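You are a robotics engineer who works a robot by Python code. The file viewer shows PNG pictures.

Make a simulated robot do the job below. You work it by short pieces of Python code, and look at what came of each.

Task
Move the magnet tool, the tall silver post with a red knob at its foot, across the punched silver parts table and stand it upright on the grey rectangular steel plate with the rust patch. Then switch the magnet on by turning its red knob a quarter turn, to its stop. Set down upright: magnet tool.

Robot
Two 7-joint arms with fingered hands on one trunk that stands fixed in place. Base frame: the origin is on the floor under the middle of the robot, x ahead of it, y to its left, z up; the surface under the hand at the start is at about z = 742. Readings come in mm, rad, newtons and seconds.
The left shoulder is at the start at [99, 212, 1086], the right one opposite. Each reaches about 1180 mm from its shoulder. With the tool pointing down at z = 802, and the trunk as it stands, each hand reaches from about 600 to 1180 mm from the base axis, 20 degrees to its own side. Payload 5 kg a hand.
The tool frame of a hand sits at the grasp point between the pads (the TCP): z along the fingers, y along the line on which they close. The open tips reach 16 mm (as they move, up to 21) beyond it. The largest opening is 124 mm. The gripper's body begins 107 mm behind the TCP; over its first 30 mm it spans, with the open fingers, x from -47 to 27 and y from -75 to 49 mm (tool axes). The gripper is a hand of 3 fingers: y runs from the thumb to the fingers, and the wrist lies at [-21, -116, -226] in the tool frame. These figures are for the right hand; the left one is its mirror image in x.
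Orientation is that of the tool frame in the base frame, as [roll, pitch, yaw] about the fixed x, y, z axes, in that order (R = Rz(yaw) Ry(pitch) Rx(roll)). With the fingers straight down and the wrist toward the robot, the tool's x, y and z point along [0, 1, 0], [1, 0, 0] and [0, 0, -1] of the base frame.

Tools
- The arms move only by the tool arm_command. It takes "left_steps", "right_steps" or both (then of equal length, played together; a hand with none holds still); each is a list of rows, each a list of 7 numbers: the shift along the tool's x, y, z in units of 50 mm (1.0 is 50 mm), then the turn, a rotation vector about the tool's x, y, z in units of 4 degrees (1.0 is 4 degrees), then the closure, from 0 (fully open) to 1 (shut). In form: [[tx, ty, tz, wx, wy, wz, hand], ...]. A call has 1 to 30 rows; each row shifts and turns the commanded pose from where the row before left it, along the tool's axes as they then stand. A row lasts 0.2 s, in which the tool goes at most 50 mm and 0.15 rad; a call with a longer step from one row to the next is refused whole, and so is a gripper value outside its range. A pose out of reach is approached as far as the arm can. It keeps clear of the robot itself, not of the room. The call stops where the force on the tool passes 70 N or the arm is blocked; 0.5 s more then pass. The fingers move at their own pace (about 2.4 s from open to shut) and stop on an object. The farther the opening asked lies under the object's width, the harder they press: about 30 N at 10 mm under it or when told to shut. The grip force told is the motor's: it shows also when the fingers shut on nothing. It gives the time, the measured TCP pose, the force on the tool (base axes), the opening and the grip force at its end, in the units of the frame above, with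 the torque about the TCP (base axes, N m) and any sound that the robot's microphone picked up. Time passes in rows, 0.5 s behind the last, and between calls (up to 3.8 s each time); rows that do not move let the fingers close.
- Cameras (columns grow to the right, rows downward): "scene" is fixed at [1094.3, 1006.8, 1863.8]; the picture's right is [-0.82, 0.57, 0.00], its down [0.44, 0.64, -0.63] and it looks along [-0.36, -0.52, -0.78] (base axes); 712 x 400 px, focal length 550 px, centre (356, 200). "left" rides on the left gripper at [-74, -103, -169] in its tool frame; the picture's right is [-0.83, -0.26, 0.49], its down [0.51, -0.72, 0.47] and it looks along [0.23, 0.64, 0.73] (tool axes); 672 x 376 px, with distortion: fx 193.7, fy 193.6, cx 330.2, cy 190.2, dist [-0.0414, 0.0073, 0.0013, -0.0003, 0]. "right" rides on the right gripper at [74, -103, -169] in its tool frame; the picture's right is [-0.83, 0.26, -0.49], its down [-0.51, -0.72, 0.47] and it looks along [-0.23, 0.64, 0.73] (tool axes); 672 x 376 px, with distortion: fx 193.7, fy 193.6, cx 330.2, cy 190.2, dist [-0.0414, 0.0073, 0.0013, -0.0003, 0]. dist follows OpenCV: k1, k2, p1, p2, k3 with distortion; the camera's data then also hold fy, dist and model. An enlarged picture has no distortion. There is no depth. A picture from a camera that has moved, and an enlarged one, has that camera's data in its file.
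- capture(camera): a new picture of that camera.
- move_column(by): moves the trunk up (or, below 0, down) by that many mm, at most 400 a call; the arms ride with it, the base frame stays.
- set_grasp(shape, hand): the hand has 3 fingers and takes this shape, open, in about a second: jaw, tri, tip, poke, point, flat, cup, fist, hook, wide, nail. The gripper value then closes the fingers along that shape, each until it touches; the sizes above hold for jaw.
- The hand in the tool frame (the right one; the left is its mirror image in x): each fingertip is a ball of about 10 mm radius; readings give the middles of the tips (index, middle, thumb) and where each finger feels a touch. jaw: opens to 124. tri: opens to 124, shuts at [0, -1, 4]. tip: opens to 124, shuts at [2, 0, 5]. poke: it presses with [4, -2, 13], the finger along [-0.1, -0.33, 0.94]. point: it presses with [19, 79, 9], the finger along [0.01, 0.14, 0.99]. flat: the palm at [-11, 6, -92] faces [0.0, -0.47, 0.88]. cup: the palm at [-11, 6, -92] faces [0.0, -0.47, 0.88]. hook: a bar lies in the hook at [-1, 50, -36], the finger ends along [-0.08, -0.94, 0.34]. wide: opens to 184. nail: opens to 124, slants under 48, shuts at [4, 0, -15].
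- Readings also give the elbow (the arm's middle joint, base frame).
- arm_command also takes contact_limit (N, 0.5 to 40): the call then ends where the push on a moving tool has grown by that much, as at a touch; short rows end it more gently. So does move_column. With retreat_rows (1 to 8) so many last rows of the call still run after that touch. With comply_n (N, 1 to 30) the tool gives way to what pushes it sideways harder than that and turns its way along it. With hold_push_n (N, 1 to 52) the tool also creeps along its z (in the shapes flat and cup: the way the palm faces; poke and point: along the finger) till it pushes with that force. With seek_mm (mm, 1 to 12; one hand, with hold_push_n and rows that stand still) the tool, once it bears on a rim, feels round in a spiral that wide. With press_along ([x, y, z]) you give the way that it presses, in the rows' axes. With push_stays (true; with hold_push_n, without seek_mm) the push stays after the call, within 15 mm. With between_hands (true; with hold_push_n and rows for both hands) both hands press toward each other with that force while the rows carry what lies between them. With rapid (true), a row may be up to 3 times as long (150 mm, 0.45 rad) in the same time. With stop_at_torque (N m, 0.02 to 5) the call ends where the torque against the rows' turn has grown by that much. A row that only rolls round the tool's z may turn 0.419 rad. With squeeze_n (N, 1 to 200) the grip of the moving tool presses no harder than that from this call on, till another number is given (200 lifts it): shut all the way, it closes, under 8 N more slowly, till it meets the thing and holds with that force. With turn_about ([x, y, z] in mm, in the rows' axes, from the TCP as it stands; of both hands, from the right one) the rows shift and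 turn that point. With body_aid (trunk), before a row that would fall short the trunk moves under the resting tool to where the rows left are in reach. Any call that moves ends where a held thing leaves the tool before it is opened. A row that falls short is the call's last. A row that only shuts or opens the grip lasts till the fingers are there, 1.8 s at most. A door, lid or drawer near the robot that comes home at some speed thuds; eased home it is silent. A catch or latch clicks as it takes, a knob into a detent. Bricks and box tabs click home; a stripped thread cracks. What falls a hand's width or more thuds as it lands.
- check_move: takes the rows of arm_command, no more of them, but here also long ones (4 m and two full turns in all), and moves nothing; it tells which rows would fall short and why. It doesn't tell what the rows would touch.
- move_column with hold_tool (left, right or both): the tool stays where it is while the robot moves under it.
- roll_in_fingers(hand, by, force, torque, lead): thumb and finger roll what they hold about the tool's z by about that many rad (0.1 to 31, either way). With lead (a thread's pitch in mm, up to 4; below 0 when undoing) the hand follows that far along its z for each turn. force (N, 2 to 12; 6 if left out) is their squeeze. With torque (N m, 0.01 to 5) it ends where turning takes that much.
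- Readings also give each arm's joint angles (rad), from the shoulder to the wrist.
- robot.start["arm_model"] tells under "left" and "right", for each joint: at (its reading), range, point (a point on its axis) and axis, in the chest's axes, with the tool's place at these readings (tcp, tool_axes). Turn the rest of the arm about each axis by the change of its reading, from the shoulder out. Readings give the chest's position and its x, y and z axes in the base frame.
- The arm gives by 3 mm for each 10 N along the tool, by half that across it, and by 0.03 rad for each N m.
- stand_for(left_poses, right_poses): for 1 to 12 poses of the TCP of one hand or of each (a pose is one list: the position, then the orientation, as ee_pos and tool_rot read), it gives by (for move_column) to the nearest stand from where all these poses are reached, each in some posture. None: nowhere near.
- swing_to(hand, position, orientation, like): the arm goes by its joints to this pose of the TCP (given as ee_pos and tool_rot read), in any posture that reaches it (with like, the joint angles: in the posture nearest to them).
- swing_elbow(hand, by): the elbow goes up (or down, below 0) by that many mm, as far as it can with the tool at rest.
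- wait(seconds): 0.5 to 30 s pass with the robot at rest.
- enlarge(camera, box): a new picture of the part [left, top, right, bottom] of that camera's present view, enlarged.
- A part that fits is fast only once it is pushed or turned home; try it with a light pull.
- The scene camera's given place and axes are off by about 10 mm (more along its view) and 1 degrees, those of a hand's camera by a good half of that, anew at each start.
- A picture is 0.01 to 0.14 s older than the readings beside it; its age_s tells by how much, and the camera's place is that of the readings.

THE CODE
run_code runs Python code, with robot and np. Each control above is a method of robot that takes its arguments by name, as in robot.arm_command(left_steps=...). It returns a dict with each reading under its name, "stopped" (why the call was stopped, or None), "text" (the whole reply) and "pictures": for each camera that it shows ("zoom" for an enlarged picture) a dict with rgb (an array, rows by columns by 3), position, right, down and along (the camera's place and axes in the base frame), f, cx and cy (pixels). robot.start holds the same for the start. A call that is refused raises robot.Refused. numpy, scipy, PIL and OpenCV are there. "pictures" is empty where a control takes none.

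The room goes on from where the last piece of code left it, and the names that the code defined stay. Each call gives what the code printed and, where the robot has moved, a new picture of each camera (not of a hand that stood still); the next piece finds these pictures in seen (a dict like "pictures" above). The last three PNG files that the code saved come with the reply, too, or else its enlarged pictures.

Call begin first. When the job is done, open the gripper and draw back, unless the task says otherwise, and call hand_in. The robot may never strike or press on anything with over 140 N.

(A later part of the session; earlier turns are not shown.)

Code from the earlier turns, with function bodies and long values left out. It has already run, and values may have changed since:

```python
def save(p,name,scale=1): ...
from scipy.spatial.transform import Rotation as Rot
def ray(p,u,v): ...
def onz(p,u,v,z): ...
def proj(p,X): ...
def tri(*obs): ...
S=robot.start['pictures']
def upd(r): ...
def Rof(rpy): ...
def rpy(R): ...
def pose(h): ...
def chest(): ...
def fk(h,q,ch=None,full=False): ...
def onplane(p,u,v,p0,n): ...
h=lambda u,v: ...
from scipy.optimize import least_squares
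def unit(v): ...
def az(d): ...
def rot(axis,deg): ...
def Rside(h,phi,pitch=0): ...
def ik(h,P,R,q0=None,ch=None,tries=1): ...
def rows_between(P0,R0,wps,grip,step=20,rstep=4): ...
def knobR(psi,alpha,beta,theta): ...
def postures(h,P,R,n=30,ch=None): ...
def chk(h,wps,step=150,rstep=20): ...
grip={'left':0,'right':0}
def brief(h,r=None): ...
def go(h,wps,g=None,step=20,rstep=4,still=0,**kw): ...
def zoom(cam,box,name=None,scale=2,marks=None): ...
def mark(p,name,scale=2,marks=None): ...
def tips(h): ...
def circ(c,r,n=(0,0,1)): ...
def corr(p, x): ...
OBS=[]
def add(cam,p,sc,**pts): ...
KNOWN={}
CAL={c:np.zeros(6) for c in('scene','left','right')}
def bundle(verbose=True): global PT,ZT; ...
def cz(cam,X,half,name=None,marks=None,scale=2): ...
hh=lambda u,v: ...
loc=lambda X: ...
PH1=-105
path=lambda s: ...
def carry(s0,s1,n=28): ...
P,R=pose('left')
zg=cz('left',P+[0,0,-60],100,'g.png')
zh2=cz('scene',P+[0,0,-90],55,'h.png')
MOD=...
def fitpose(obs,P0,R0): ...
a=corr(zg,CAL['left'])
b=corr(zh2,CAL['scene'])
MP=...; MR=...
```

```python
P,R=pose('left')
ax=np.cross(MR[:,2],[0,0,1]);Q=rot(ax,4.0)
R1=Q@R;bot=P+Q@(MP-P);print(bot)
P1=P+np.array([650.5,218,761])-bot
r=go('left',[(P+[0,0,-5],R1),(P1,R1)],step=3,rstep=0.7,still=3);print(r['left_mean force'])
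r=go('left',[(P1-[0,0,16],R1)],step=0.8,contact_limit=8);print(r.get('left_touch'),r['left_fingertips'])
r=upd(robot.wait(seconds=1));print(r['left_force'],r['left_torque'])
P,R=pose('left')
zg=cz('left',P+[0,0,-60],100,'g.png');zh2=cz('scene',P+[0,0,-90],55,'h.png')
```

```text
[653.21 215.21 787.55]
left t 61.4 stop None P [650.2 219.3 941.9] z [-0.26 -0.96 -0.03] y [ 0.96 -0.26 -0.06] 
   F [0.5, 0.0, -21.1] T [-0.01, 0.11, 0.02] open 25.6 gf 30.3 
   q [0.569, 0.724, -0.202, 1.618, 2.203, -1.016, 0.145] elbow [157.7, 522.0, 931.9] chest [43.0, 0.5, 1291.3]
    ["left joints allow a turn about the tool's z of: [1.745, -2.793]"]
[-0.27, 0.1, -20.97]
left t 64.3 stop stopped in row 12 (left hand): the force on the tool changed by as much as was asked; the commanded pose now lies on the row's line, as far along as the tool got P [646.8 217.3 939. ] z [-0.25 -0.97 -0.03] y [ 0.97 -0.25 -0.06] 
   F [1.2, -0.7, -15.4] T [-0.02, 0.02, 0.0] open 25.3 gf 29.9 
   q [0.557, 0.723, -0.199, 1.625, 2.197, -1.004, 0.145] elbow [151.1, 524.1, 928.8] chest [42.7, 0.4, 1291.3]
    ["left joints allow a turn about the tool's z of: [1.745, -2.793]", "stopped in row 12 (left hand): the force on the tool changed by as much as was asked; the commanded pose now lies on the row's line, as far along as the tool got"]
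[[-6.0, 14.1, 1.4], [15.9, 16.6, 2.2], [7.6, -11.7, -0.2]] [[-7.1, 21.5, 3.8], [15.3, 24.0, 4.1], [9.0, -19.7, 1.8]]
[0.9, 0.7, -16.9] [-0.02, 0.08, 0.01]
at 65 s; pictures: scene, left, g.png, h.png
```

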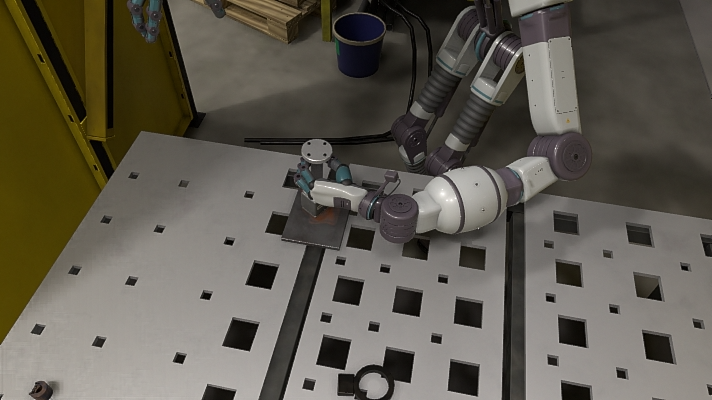

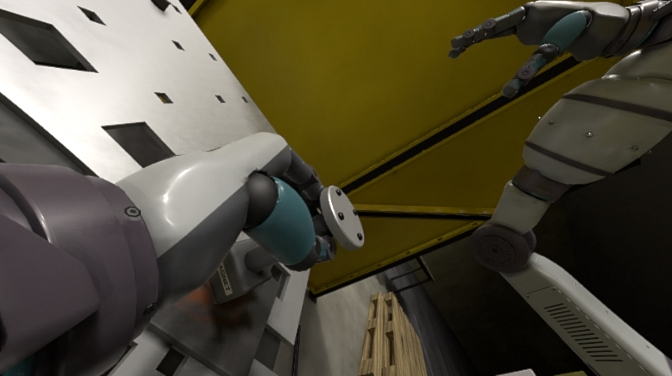

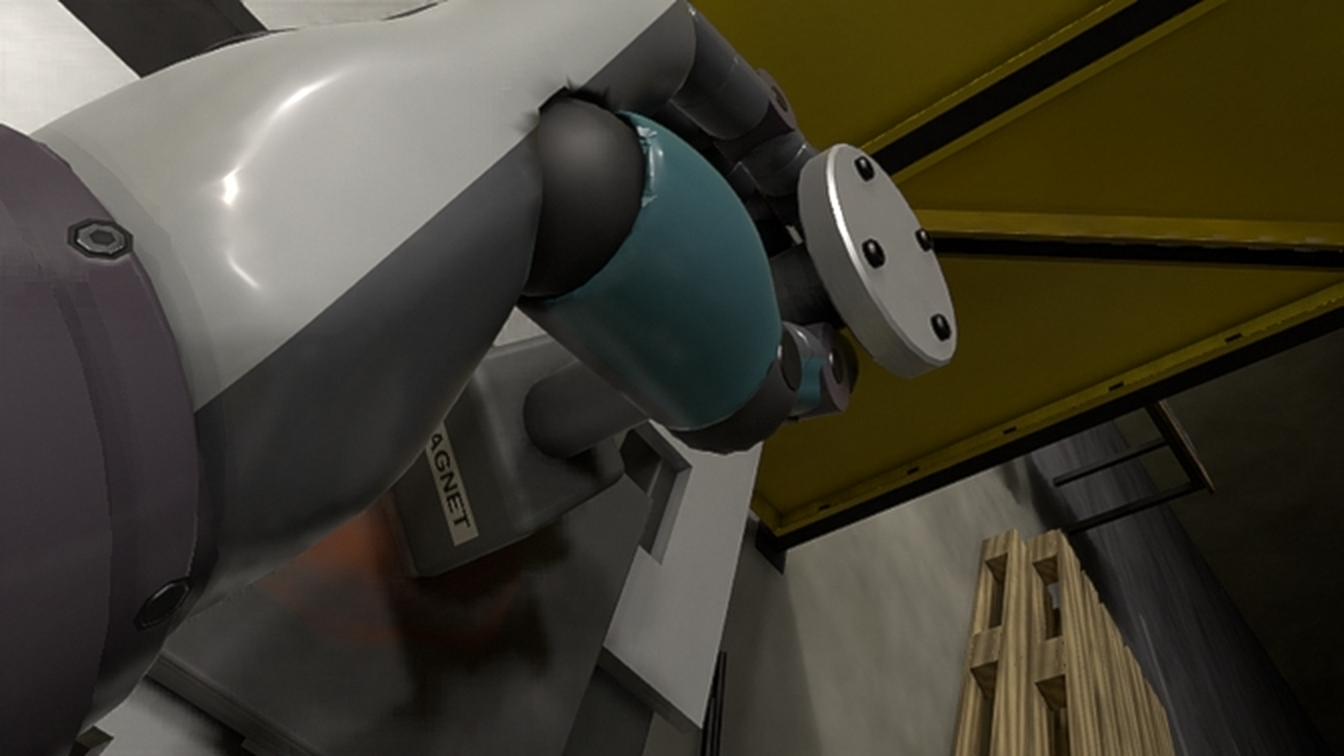

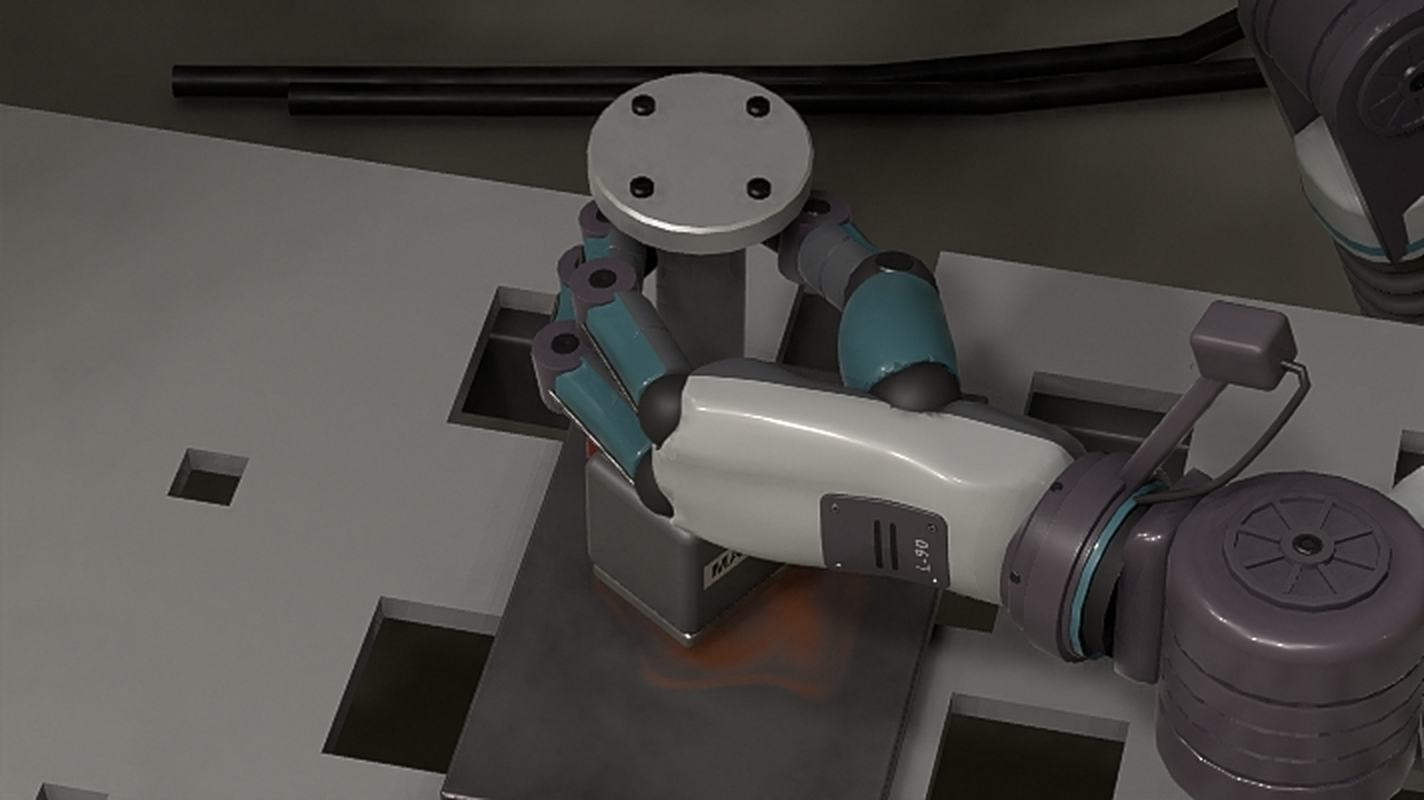

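```python
def nudge(h,d,n=3,still=3,**kw):
    P,R=pose(h);t=(R.T@np.array(d,float)/50/n).tolist()
    r=upd(robot.arm_command(**{h+'_steps':[t+[0,0,0,grip[h]]]*n+[[0,0,0,0,0,0,grip[h]]]*still},**kw));return r
for i in range(8):
    r=nudge('left',[0,0,-2]);print(r['left_ee_pos'],r['left_mean force'],r['left_torque'],r['left_fingertips'],r['stopped'])
    if r['left_mean force'][2]>-2.5: break
P,R=pose('left')
zg=cz('left',P+[0,0,-60],100,'g.png');zh2=cz('scene',P+[0,0,-90],55,'h.png')
```

```text
[647.1, 217.7, 938.5] [1.86, -1.11, -10.39] [-0.01, -0.01, -0.03] [[-7.1, 21.5, 3.8], [15.3, 24.0, 4.1], [8.0, -19.7, 1.6]] None
[648.4, 216.3, 937.9] [2.92, -1.71, -6.43] [-0.02, 0.09, 0.04] [[-7.5, 21.6, 4.2], [15.3, 24.0, 4.1], [6.6, -19.9, 1.0]] None
[648.0, 216.5, 937.6] [3.32, -1.51, -2.36] [-0.05, -0.02, -0.02] [[-8.9, 20.7, 3.6], [15.3, 24.0, 4.1], [6.6, -19.9, 1.0]] None
at 69 s; pictures: scene, g.png, h.png
```

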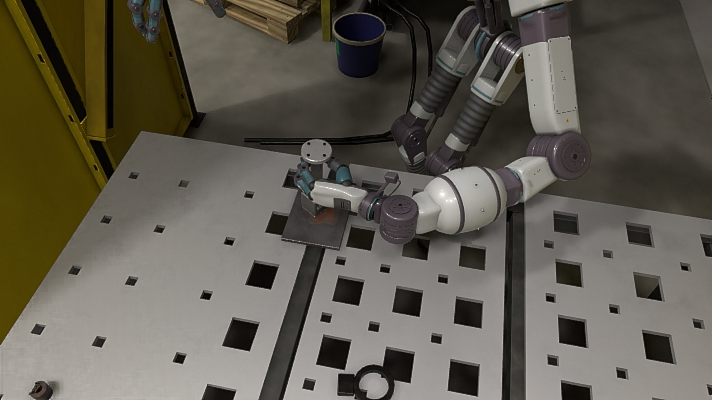

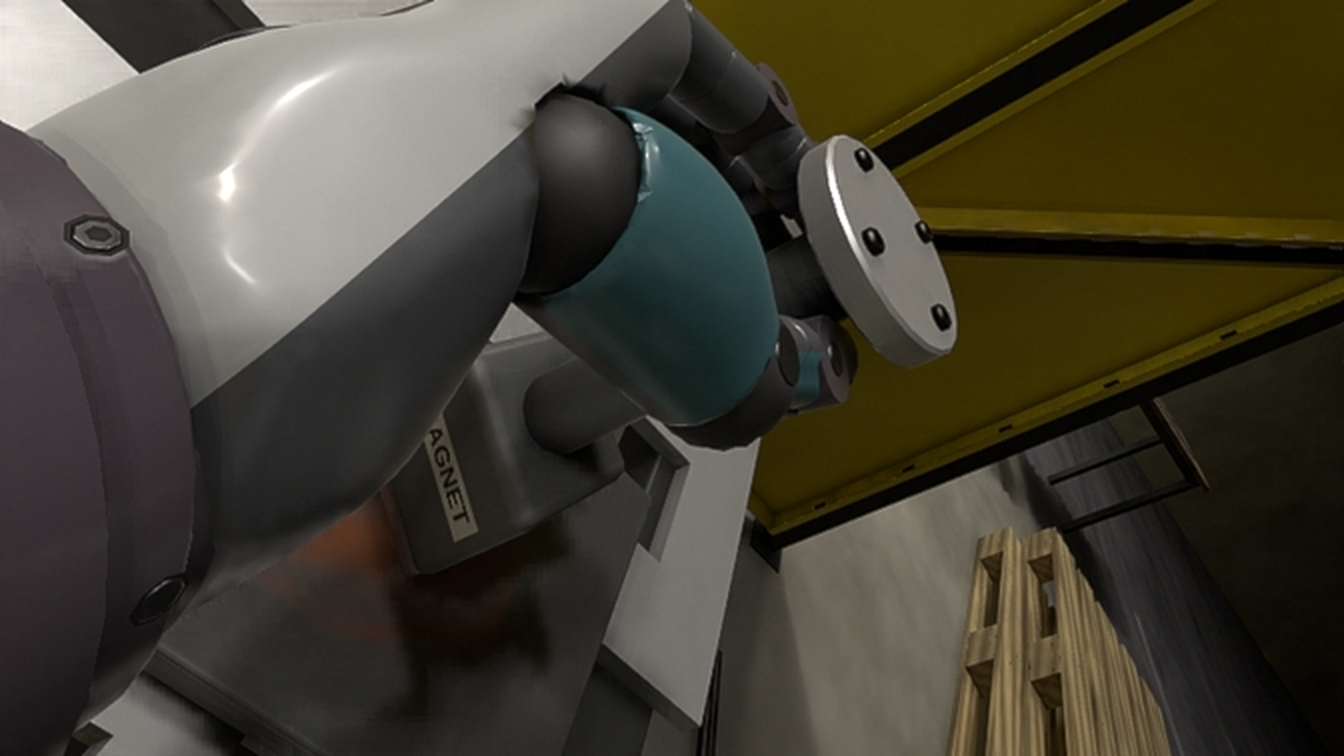

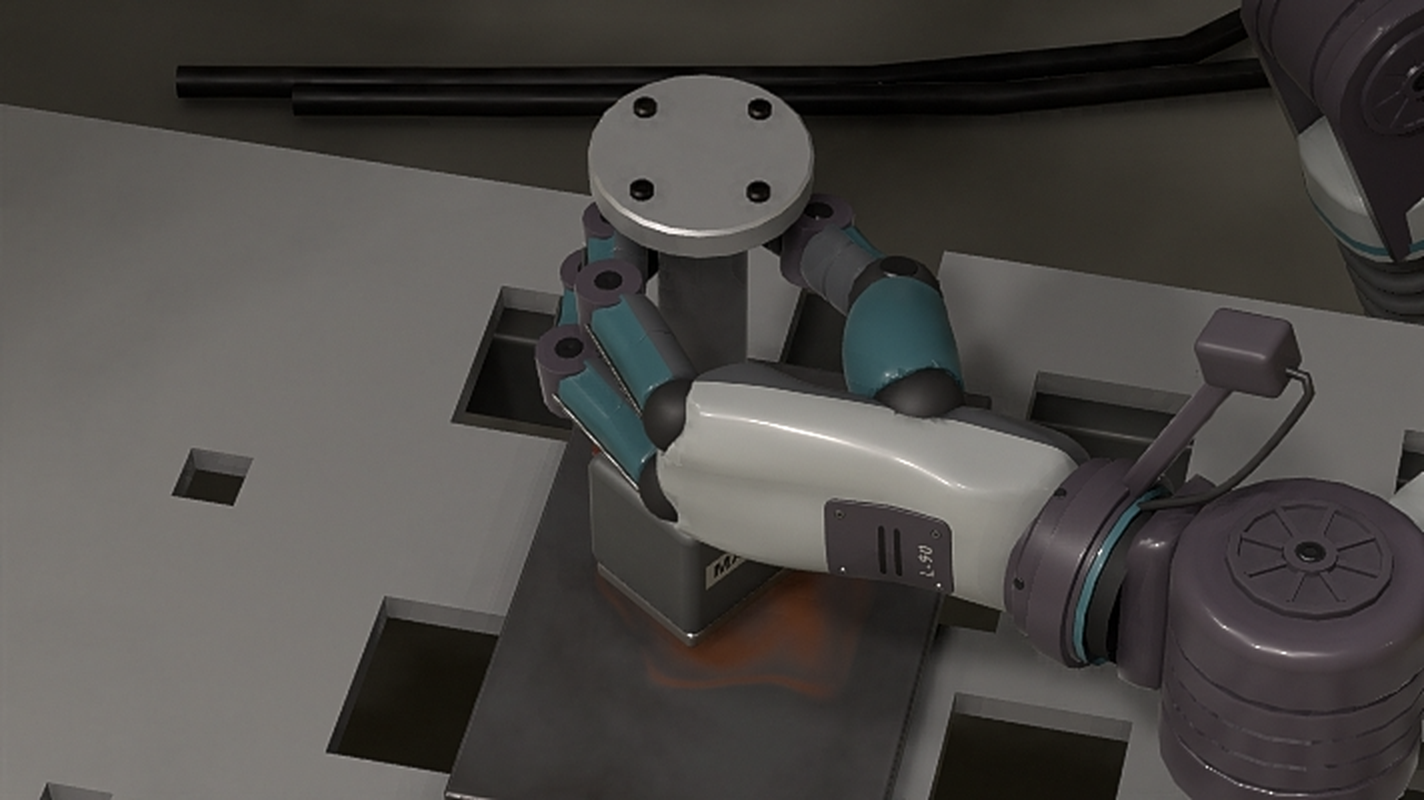

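```python
a=corr(zg,CAL['left']);b=corr(zh2,CAL['scene'])
MP,MR=fitpose([(a,'b2',865,158),(a,'b1',875,240),(a,'b3',924,231),(a,'b4',942,317),(a,'c_br',413,577),(b,'b3',645,106),(b,'b1',758,190),(b,'b2',641,189),(b,'b4',759,108),(b,'c_bl',690,645),(b,'c_fl',600,572)],np.array([650,215,752.]),rot([0,0,1],-73))
tilt=np.degrees(np.arccos(MR[2,2]))
print(MP,MR[:,2],'tilt',tilt,'knob az',np.degrees(np.arctan2(MR[1,0],MR[0,0])))
if tilt<4:
    r=nudge('left',[1.5,-0.8,-1]);print(r['left_mean force'])
    r=upd(robot.arm_command(left_steps=[[0,0,0,0,0,0,g] for g in (0.87,0.85,0.83,0.81,0.79,0.77,0.75,0.72,0.68,0.64,0.6,0.6,0.6)]));grip['left']=0.6;brief('left',r);print(r.get('left_touch'))
    P,R=pose('left')
    zg=cz('left',P+[0,0,-60],100,'g.png');zh2=cz('scene',P+[0,0,-90],55,'h.png')
```

```text
res [ 1.4  1.2  1.   0.2  1.9  0.7  1.5 -0.4  0.7  0.5 -0.3  1.  -0.7  1.8
 -0.6  1.1 -0.1  1.4  0.5  2.  -0.7 -0.2]
[653.01 212.45 754.89] [-0.01  0.04  1.  ] tilt 2.1695175763506143 knob az -78.32387357302032
[3.25, -2.03, -2.56]
left t 76.2 stop None P [649.8 216.3 936.3] z [-0.26 -0.97 -0.03] y [ 0.97 -0.25 -0.06] 
   F [0.2, 0.0, 0.2] T [-0.02, 0.01, 0.0] open 50.7 gf 0.0 
   q [0.564, 0.716, -0.201, 1.614, 2.194, -1.009, 0.147] elbow [155.1, 520.8, 924.8] chest [41.9, 0.3, 1292.8]
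    ["left joints allow a turn about the tool's z of: [1.745, -2.793]"]
None
at 76 s; pictures: scene, left, g.png, h.png
```

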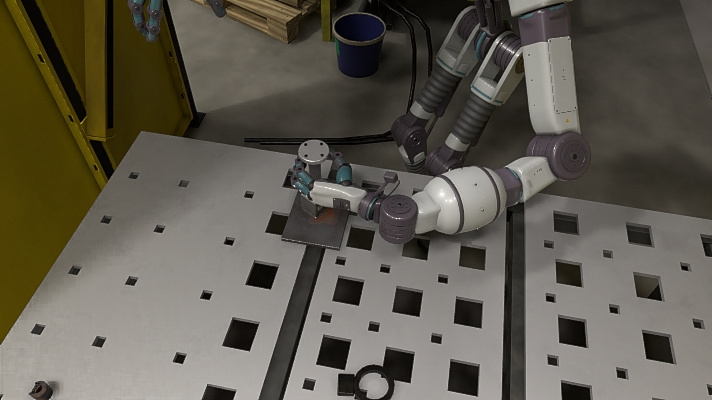

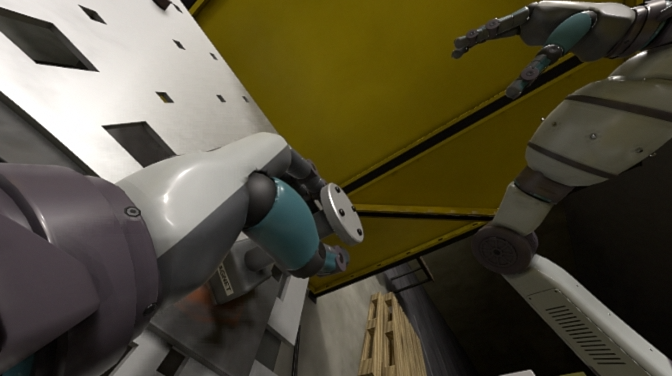

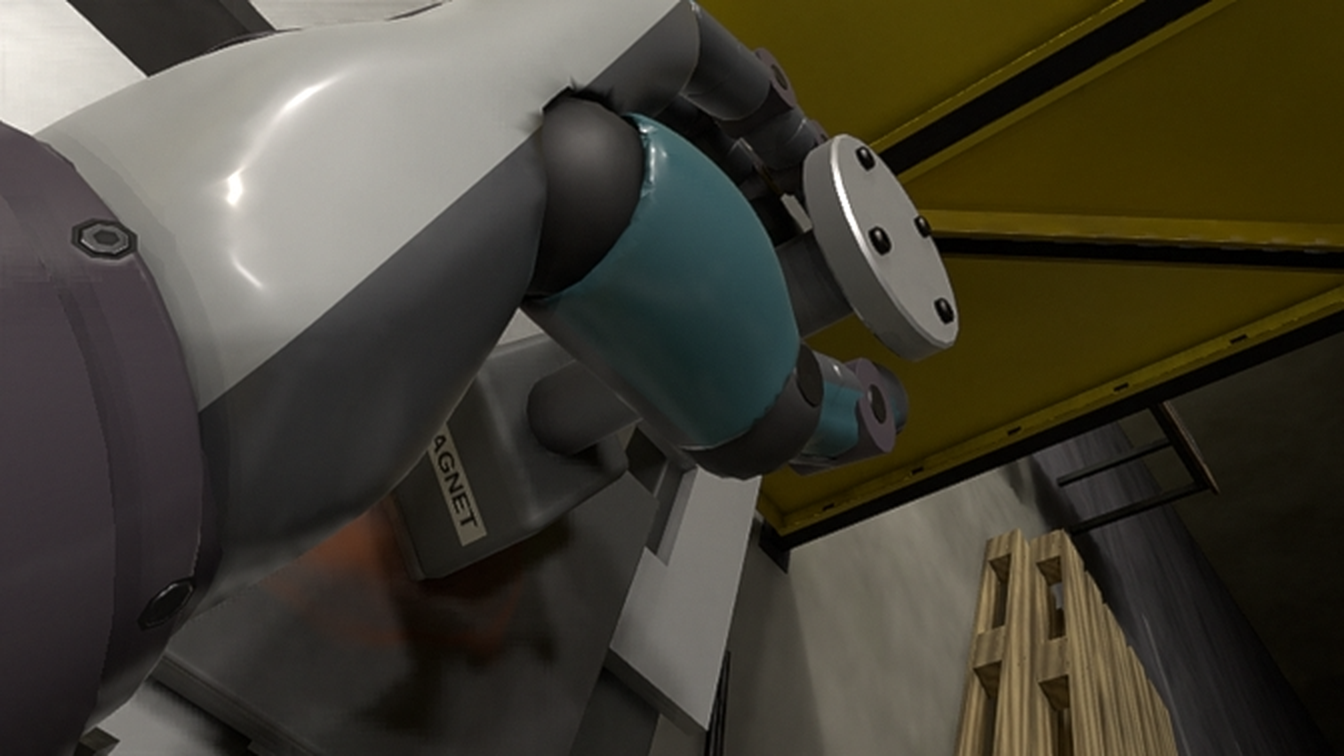

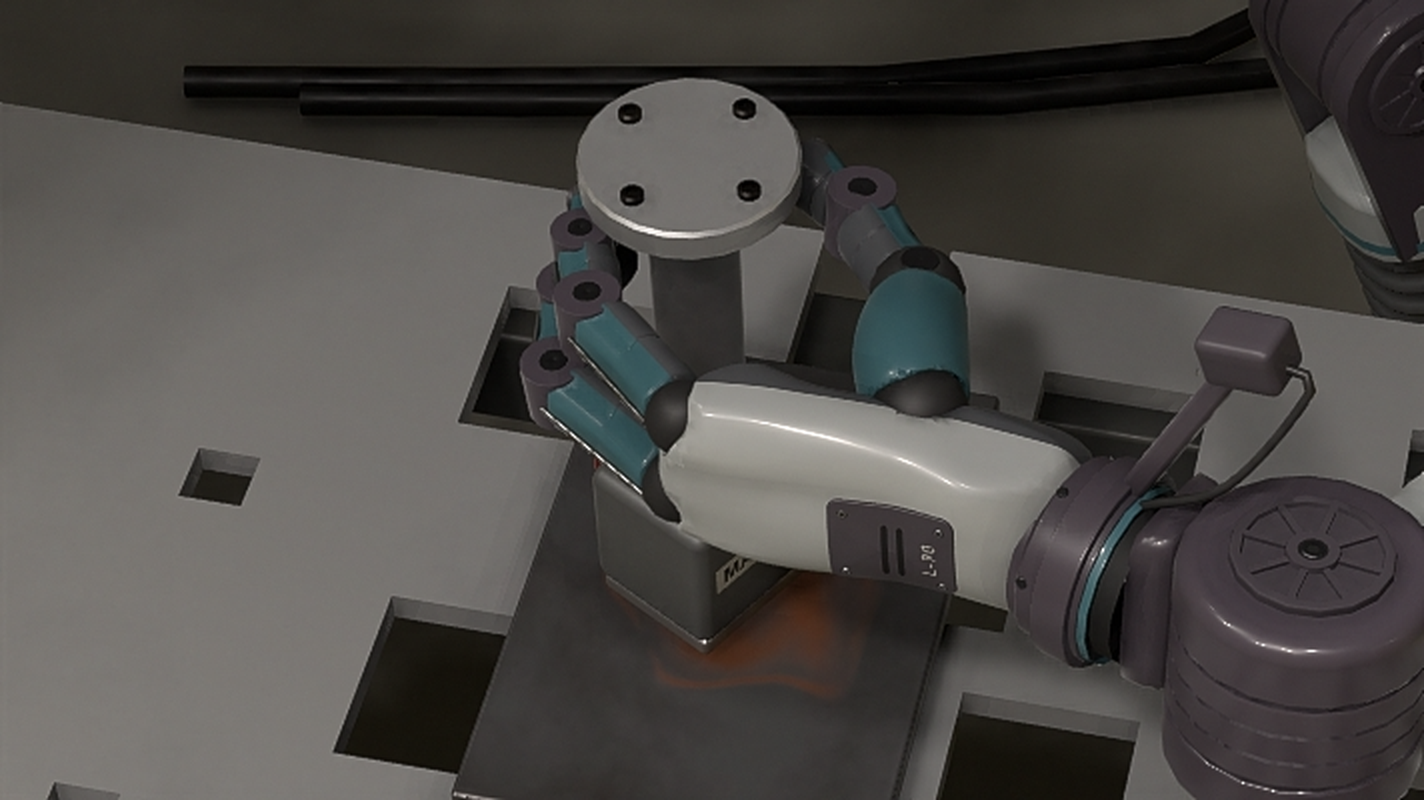

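```python
a=corr(zg,CAL['left']);b=corr(zh2,CAL['scene'])
add('left',zg,2,n2=(867,157),n1=(880,238),n3=(923,226),n4=(944,310))
add('scene',zh2,2,n3=(630,112),n1=(749,189),n2=(631,194),n4=(744,107))
MP,MR=fitpose([(a,'b2',867,157),(a,'b1',880,238),(a,'b3',923,226),(a,'b4',944,310),(a,'c_br',420,581),(b,'b3',630,112),(b,'b1',749,189),(b,'b2',631,194),(b,'b4',744,107),(b,'c_bl',706,653),(b,'c_fl',608,584)],np.array([650,215,752.]),rot([0,0,1],-73))
print(MP,MR[:,2],'tilt',np.degrees(np.arccos(MR[2,2])),'knob az',np.degrees(np.arctan2(MR[1,0],MR[0,0])))
PSI=np.degrees(np.arctan2(MR[1,0],MR[0,0]))
r=go('left',[(np.array([MP[0],MP[1]+2,918.]),Rside('left',PH1))],g=0.5,step=3,rstep=0.7,contact_limit=4)
K=np.r_[MP[:2],752.5+37]+az(PSI)*46
R0=knobR(PSI,15,15,0)
Pv=K+az(PSI)*110+[0,0,90]
for nm,wps in [('direct',[(Pv+[0,0,150],R0),(Pv,R0),(K,R0)]+[(K,knobR(PSI,15,15,t)) for t in (30,60,95)])]:
    r,rows=chk('right',wps);print(nm,r['text'])
e,q=ik('right',Pv,R0);print(e,q)
```

```text
res [ 0.6  0.9  1.   0.5  1.3  0.2  1.3 -0.4  0.2  0.4 -0.3  0.7 -0.6  1.1
 -0.1  0.9 -0.2  1.  -0.1  1.  -0.5 -0.2]
[653.47 213.69 753.4 ] [0.01 0.01 1.  ] tilt 0.6706416687107458 knob az -74.88728356478815
left t 78.0 stop None P [651.4 216.6 913.2] z [-0.26 -0.97 -0.  ] y [ 0.97 -0.26 -0.  ] 
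   F [0.0, 0.1, -0.7] T [0.04, 0.04, 0.01] open 61.5 gf 0.2 
   q [0.562, 0.649, -0.18, 1.536, 2.22, -1.065, 0.028] elbow [156.9, 498.9, 911.9] chest [41.9, 0.3, 1292.8]
    ["left joints allow a turn about the tool's z of: [1.571, -2.793]"]
direct every row is in reach
right fingertips at the last pose, as now bent (base frame): [[670.0, 157.0, 719.0], [648.0, 146.0, 721.0], [665.0, 190.0, 858.0]]
0.003555447682669847 [ 0.52  0.04 -0.15  1.77  1.07 -0.91  0.44]
at 78 s; pictures: scene, left
```

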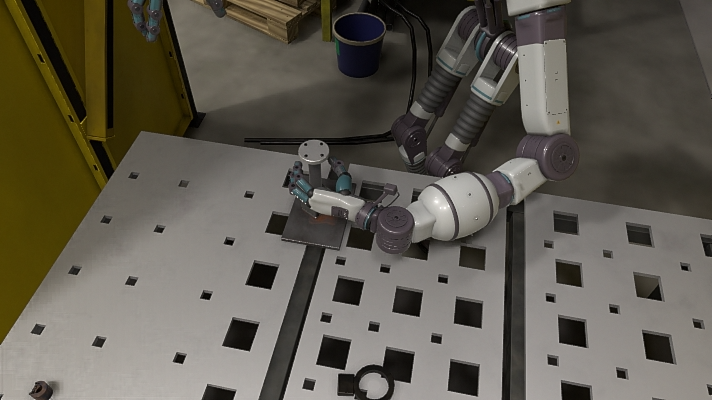

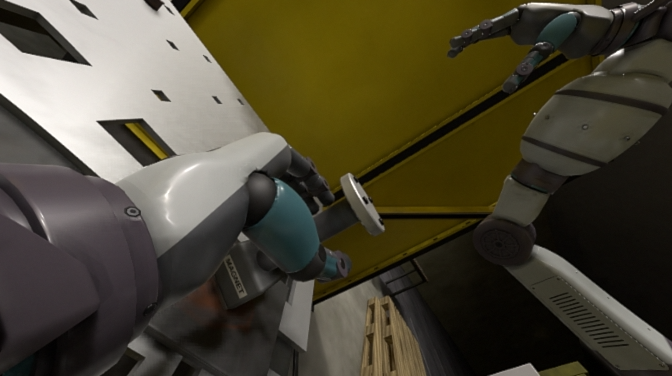

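```python
print('fence foot',onz(corr(S['scene'],CAL['scene']),197,122,0))
Pv1=K+az(PSI)*150+[0,0,220]
r=go('right',[(Pv1,R0)],g=0.7,step=15,rstep=4);brief('left')
```

```text
fence foot [  567.16 -1120.58     0.  ]
right t 82.6 stop None P [ 704.6   23.3 1009.8] z [-0.    0.97 -0.26] y [ 1. -0. -0.] 
   F [0.4, -0.1, 0.4] T [-0.04, -0.08, 0.0] open 36.6 gf 0.0 
   q [0.667, 0.265, -0.236, 1.944, 1.058, -0.918, 0.826] elbow [211.9, -330.5, 844.3] chest [42.2, 0.4, 1292.5]
    ["right joints allow a turn about the tool's z of: [2.269, -3.491]"]
left t 82.6 stop None P [652.8 216.7 913.3] z [-0.26 -0.97 -0.  ] y [ 0.97 -0.26 -0.  ] 
   F [0.1, -0.1, 0.3] T [-0.04, 0.0, 0.0] open 61.5 gf 0.0 
   q [0.564, 0.649, -0.18, 1.536, 2.218, -1.065, 0.028] elbow [156.9, 498.9, 911.9] chest [42.2, 0.4, 1292.5]
at 83 s; pictures: scene, right
```

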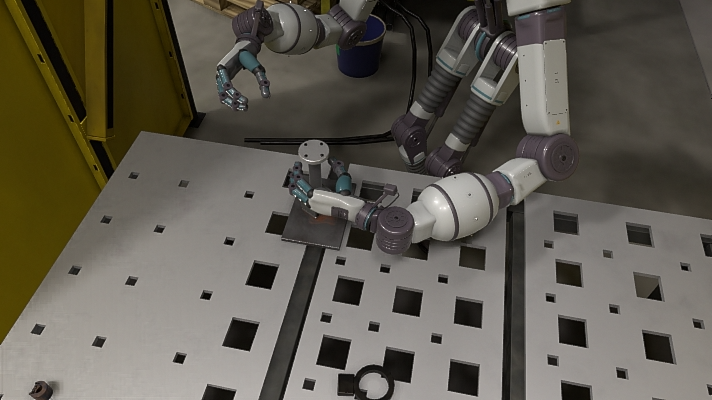

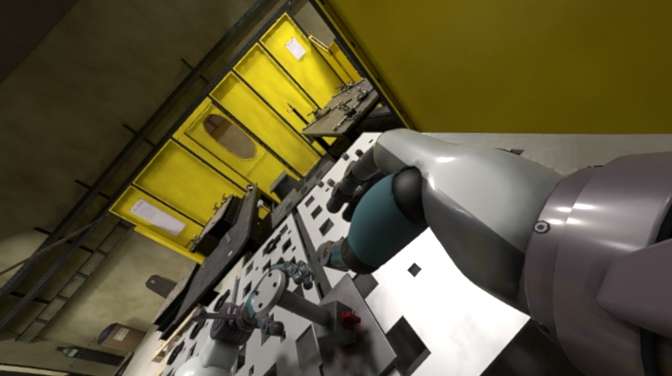

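```python
def W(x): return MP+MR@np.array(x,float)
mk=[W(v) for v in MOD.values()]+[PT[k] for k in('p1','p2','p3','p4')]+[W((54,0,55)),W((54,0,19))]
r1=cz('right',W((0,0,90)),58,'g.png',mk);s1=cz('scene',pose('right')[0],36,'h.png',tips('right'));tpR1=tips('right')
r1b=cz('right',pose('right')[0],58,'i.png',tips('right'))
```

```text
at 83 s; pictures: g.png, h.png, i.png
```

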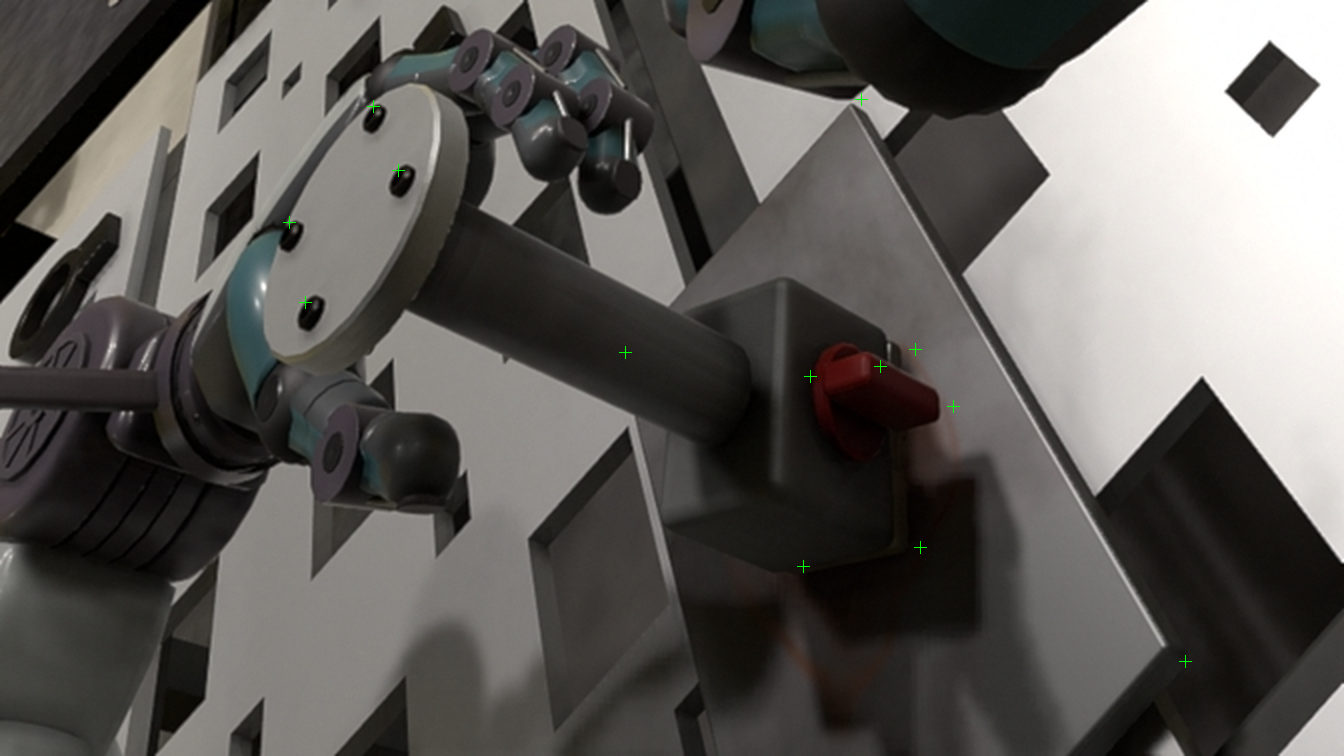

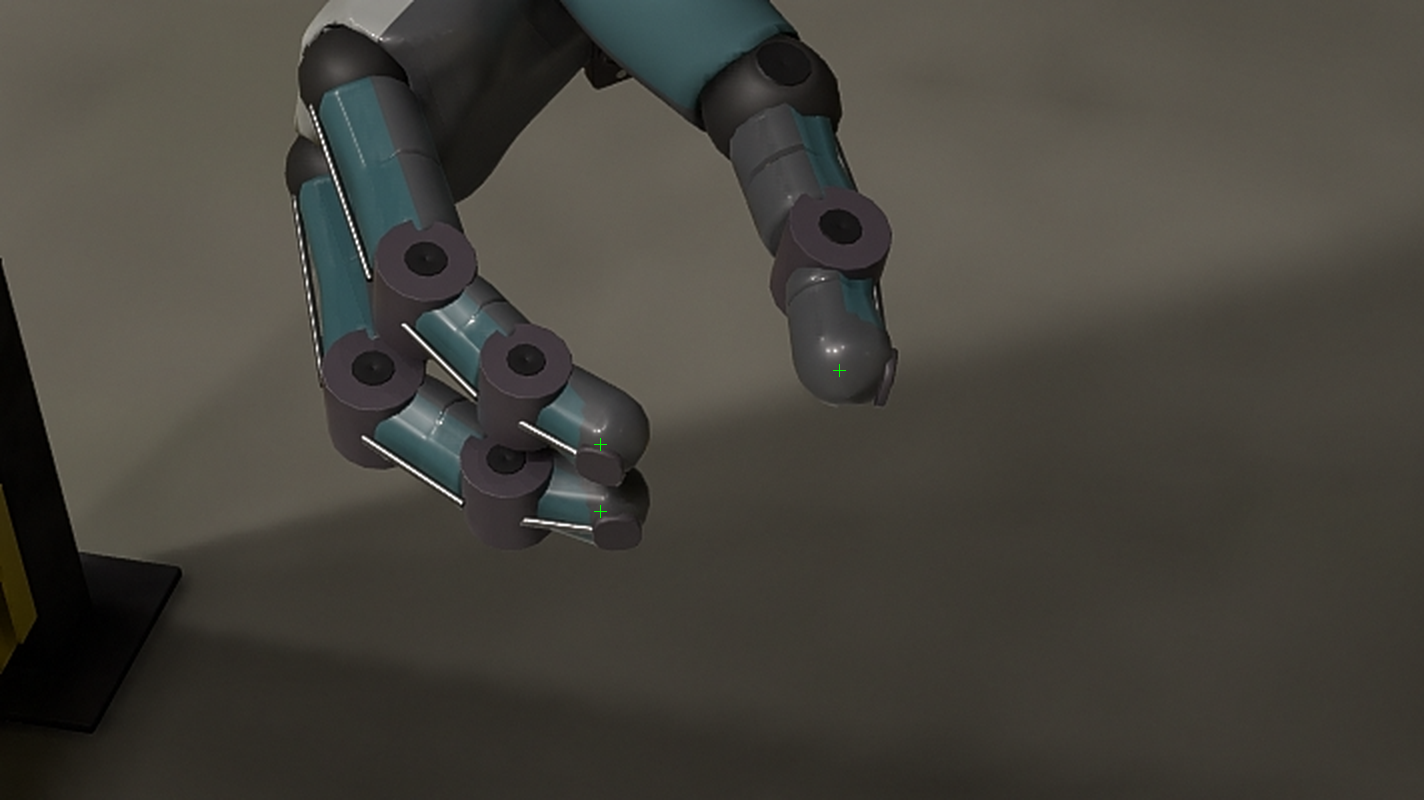

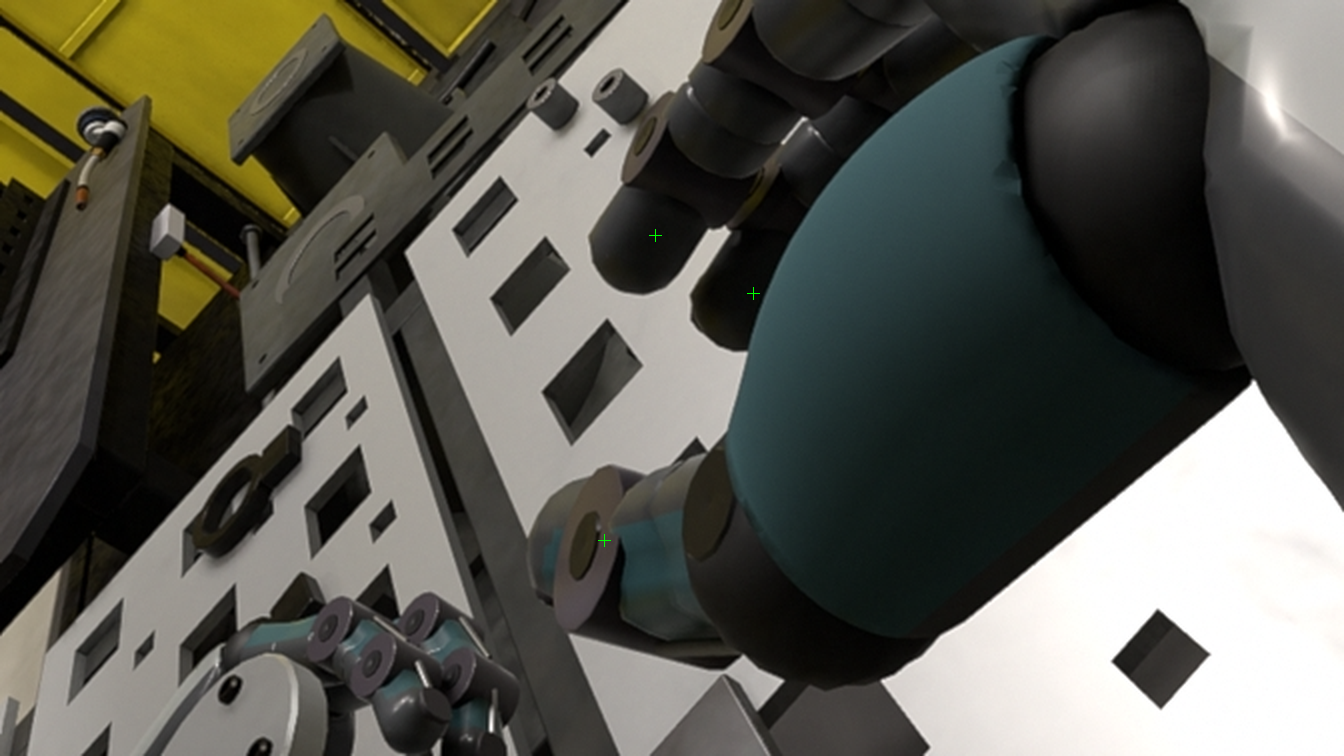

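```python
q=corr(r1,CAL['right'])
for uv in [(373,119),(401,181),(290,236),(310,313)]:
    k=min((1,2,3,4),key=lambda i:np.linalg.norm(proj(q,W(MOD['b%d'%i]))*2-uv));add('right',r1,2,**{'n%d'%k:uv});print(k,uv)
tl=tips('left');KNOWN.update(l_i=tl[0],l_m=tl[1],l_t=tl[2],r_i=tpR1[0],r_m=tpR1[1],r_t=tpR1[2])
add('right',r1,2,l_i=(549,146),l_m=(609,183),l_t=(411,456),p4=(853,104),p1=(1168,648))
add('right',r1b,2,r_i=(640,243),r_m=(741,301))
add('scene',s1,2,r_t=(840,358),r_i=(606,432),r_m=(606,503))
OBS[:]=[o for o in OBS if not(o[1] is S['left'])]
bundle()
r=go('right',[(K+az(PSI)*75+[0,0,65],R0)],step=10)
mk=[W(v) for v in MOD.values()]+[PT[k] for k in('p1','p2','p3','p4')]+[W((54,0,55)),W((54,0,19))]
r2=cz('right',K,50,'g.png',mk);s2=cz('scene',K+[0,0,30],36,'h.png',tips('right'));tpR2=tips('right')
```

```text
2 (373, 119)
3 (401, 181)
1 (290, 236)
4 (310, 313)
scene [ 0.56  0.51 -1.27] [ 1.97 -5.5  -9.91]
left [ 0.54 -0.05  0.74] [ -0.34   1.97 -14.18]
right [ 0.32 -0.32  0.16] [ 0.71  0.86 -5.26]
table z 740.1429521686356 cost 15.776669193721537
[('scene', 'k_t', array([ 0.9, -2. ])), ('right', 'p4', array([-1.7,  1.1])), ('right', 'l_m', array([-0.8, -2.2]))]
b1 [610.6  690.26 955.77]
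b2 [588.95 719.99 956.09]
b3 [618.63 741.69 956.14]
b4 [640.44 711.99 956.11]
n1 [647.79 240.74 967.9 ]
n2 [680.1  222.64 968.16]
n3 [661.83 190.6  967.92]
n4 [629.7  208.25 967.7 ]
p1 [626.75  97.   752.72]
p2 [509.44 185.45 730.58]
p3 [675.3  356.71 754.6 ]
p4 [779.6  250.66 753.05]
right t 86.6 stop None P [683.8  98.3 853.4] z [-0.01  0.97 -0.25] y [ 1.    0.01 -0.  ] 
   F [-0.3, -0.4, 1.2] T [0.03, -0.01, -0.01] open 36.6 gf 0.1 
   q [0.571, 0.232, -0.415, 1.738, 1.127, -0.632, 0.576] elbow [172.6, -307.0, 825.3] chest [42.0, 0.3, 1292.6]
    ["right joints allow a turn about the tool's z of: [2.618, -0.175]"]
at 87 s; pictures: scene, right, g.png, h.png
```

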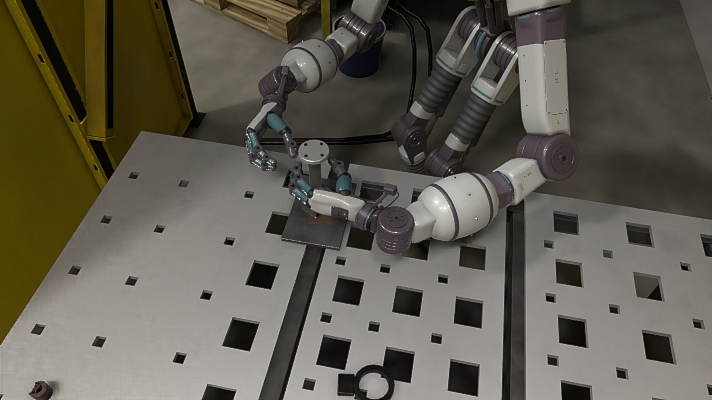

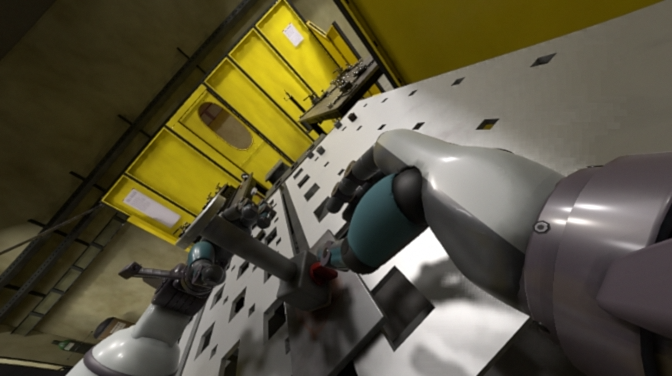

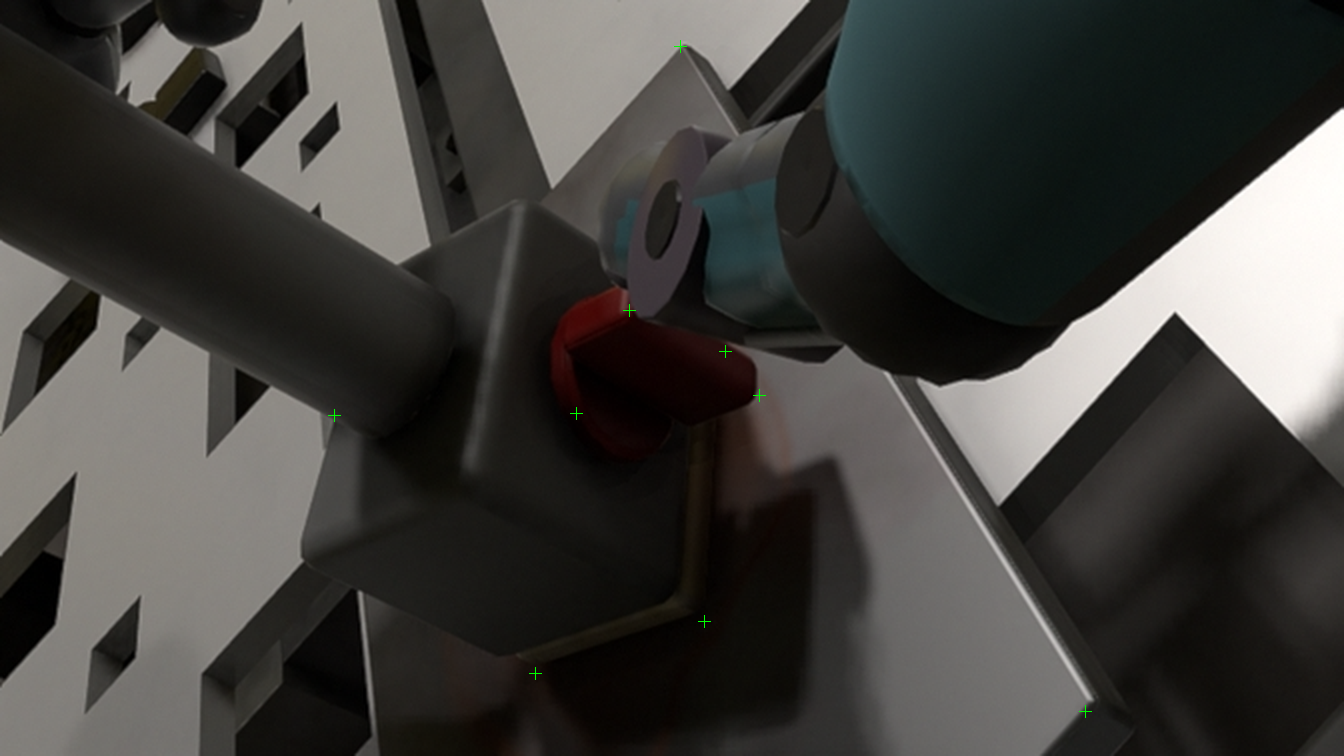

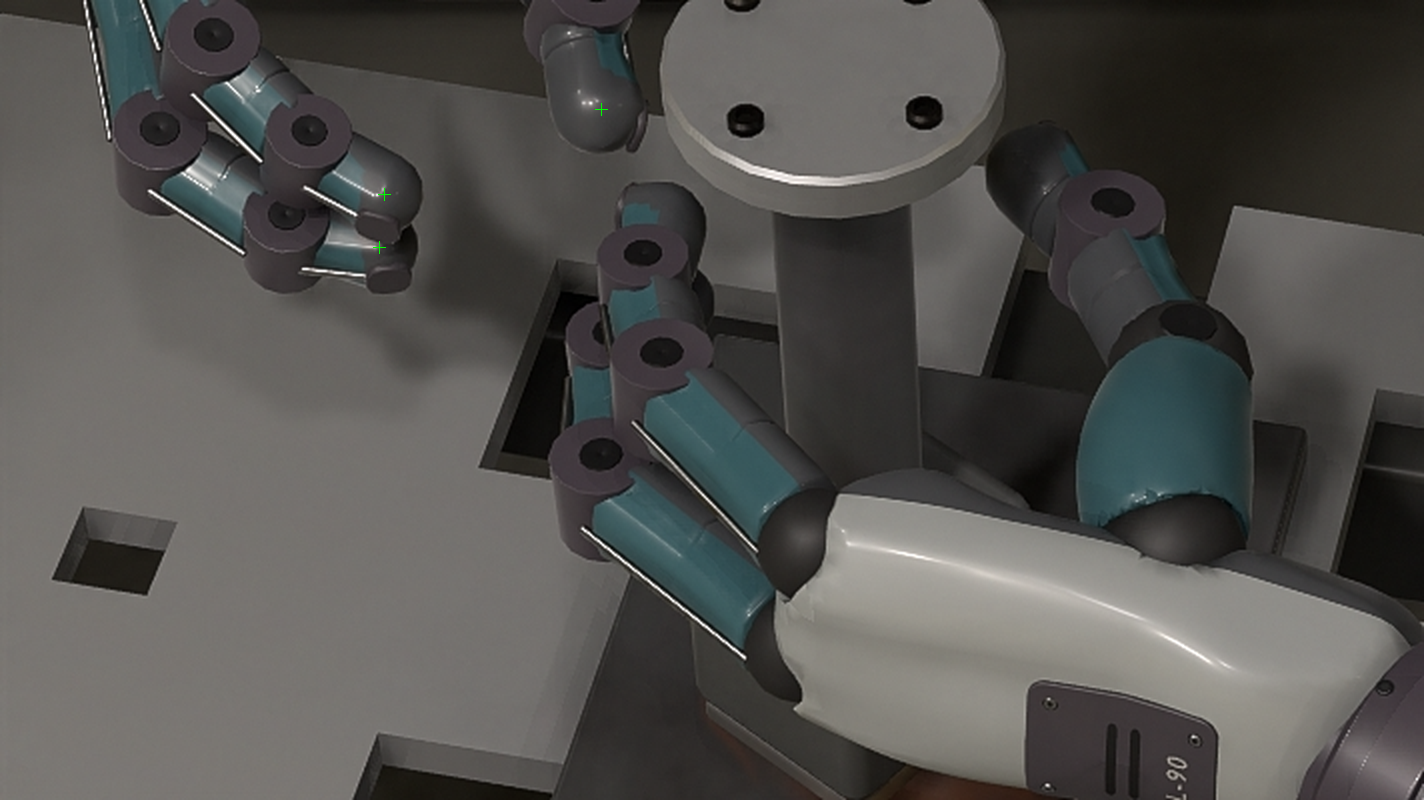

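```python
MP=np.mean([PT['n%d'%i] for i in(1,2,3,4)],0)-[0,0,215.6];PSI=-74.3;MR=rot([0,0,1],PSI);print(MP)
def boxw(x0,x1,y0,y1,z0,z1,F=None):
    F=F or W
    c=lambda i,j,k:F(((x0,x1)[i],(y0,y1)[j],(z0,z1)[k]))
    return [np.array([c(i,0,0),c(i,1,0),c(i,1,1),c(i,0,1),c(i,0,0)]) for i in(0,1)]+[np.array([c(0,j,k),c(1,j,k)]) for j in(0,1) for k in(0,1)]
ZA=37
def model(th=0):
    Q=rot([-1,0,0],th);F=lambda x:W(Q@np.array(x,float)+[0,0,ZA])
    return boxw(-25,25,-29,29,0,66)+boxw(33,54,-4.5,4.5,-18,18,F)+[circ(W((32,0,ZA)),17,MR[:,0])]
def bright(p,g=0.6):
    q=dict(p);q['rgb']=(255*(np.asarray(p['rgb'])/255.)**g).astype(np.uint8);return q
r2=cz('right',W((35,0,37)),32)
mark(bright(corr(r2,CAL['right'])),'g.png',2,model())
mark(bright(corr(r1,CAL['right'])),'h.png',2,model())
P,R=pose('right');q=corr(s2,CAL['scene'])
for nm,uv,x in [('iPIP',(213,33),20),('iDIP',(309,130),19),('mPIP',(160,128),-5),('mDIP',(287,214),-6)]:
    print(nm,R.T@(onplane(q,uv[0]/2,uv[1]/2,P+R[:,0]*x,R[:,0])-P))
s3=cz('scene',P-R[:,2]*60,45,'i.png',tips('right'))
```

```text
[654.85 215.56 752.32]
iPIP [ 20.    45.45 -44.25]
iDIP [ 19.    38.48 -12.23]
mPIP [ -5.    60.77 -40.91]
mDIP [-6.   45.99 -7.92]
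at 87 s; pictures: g.png, h.png, i.png
```

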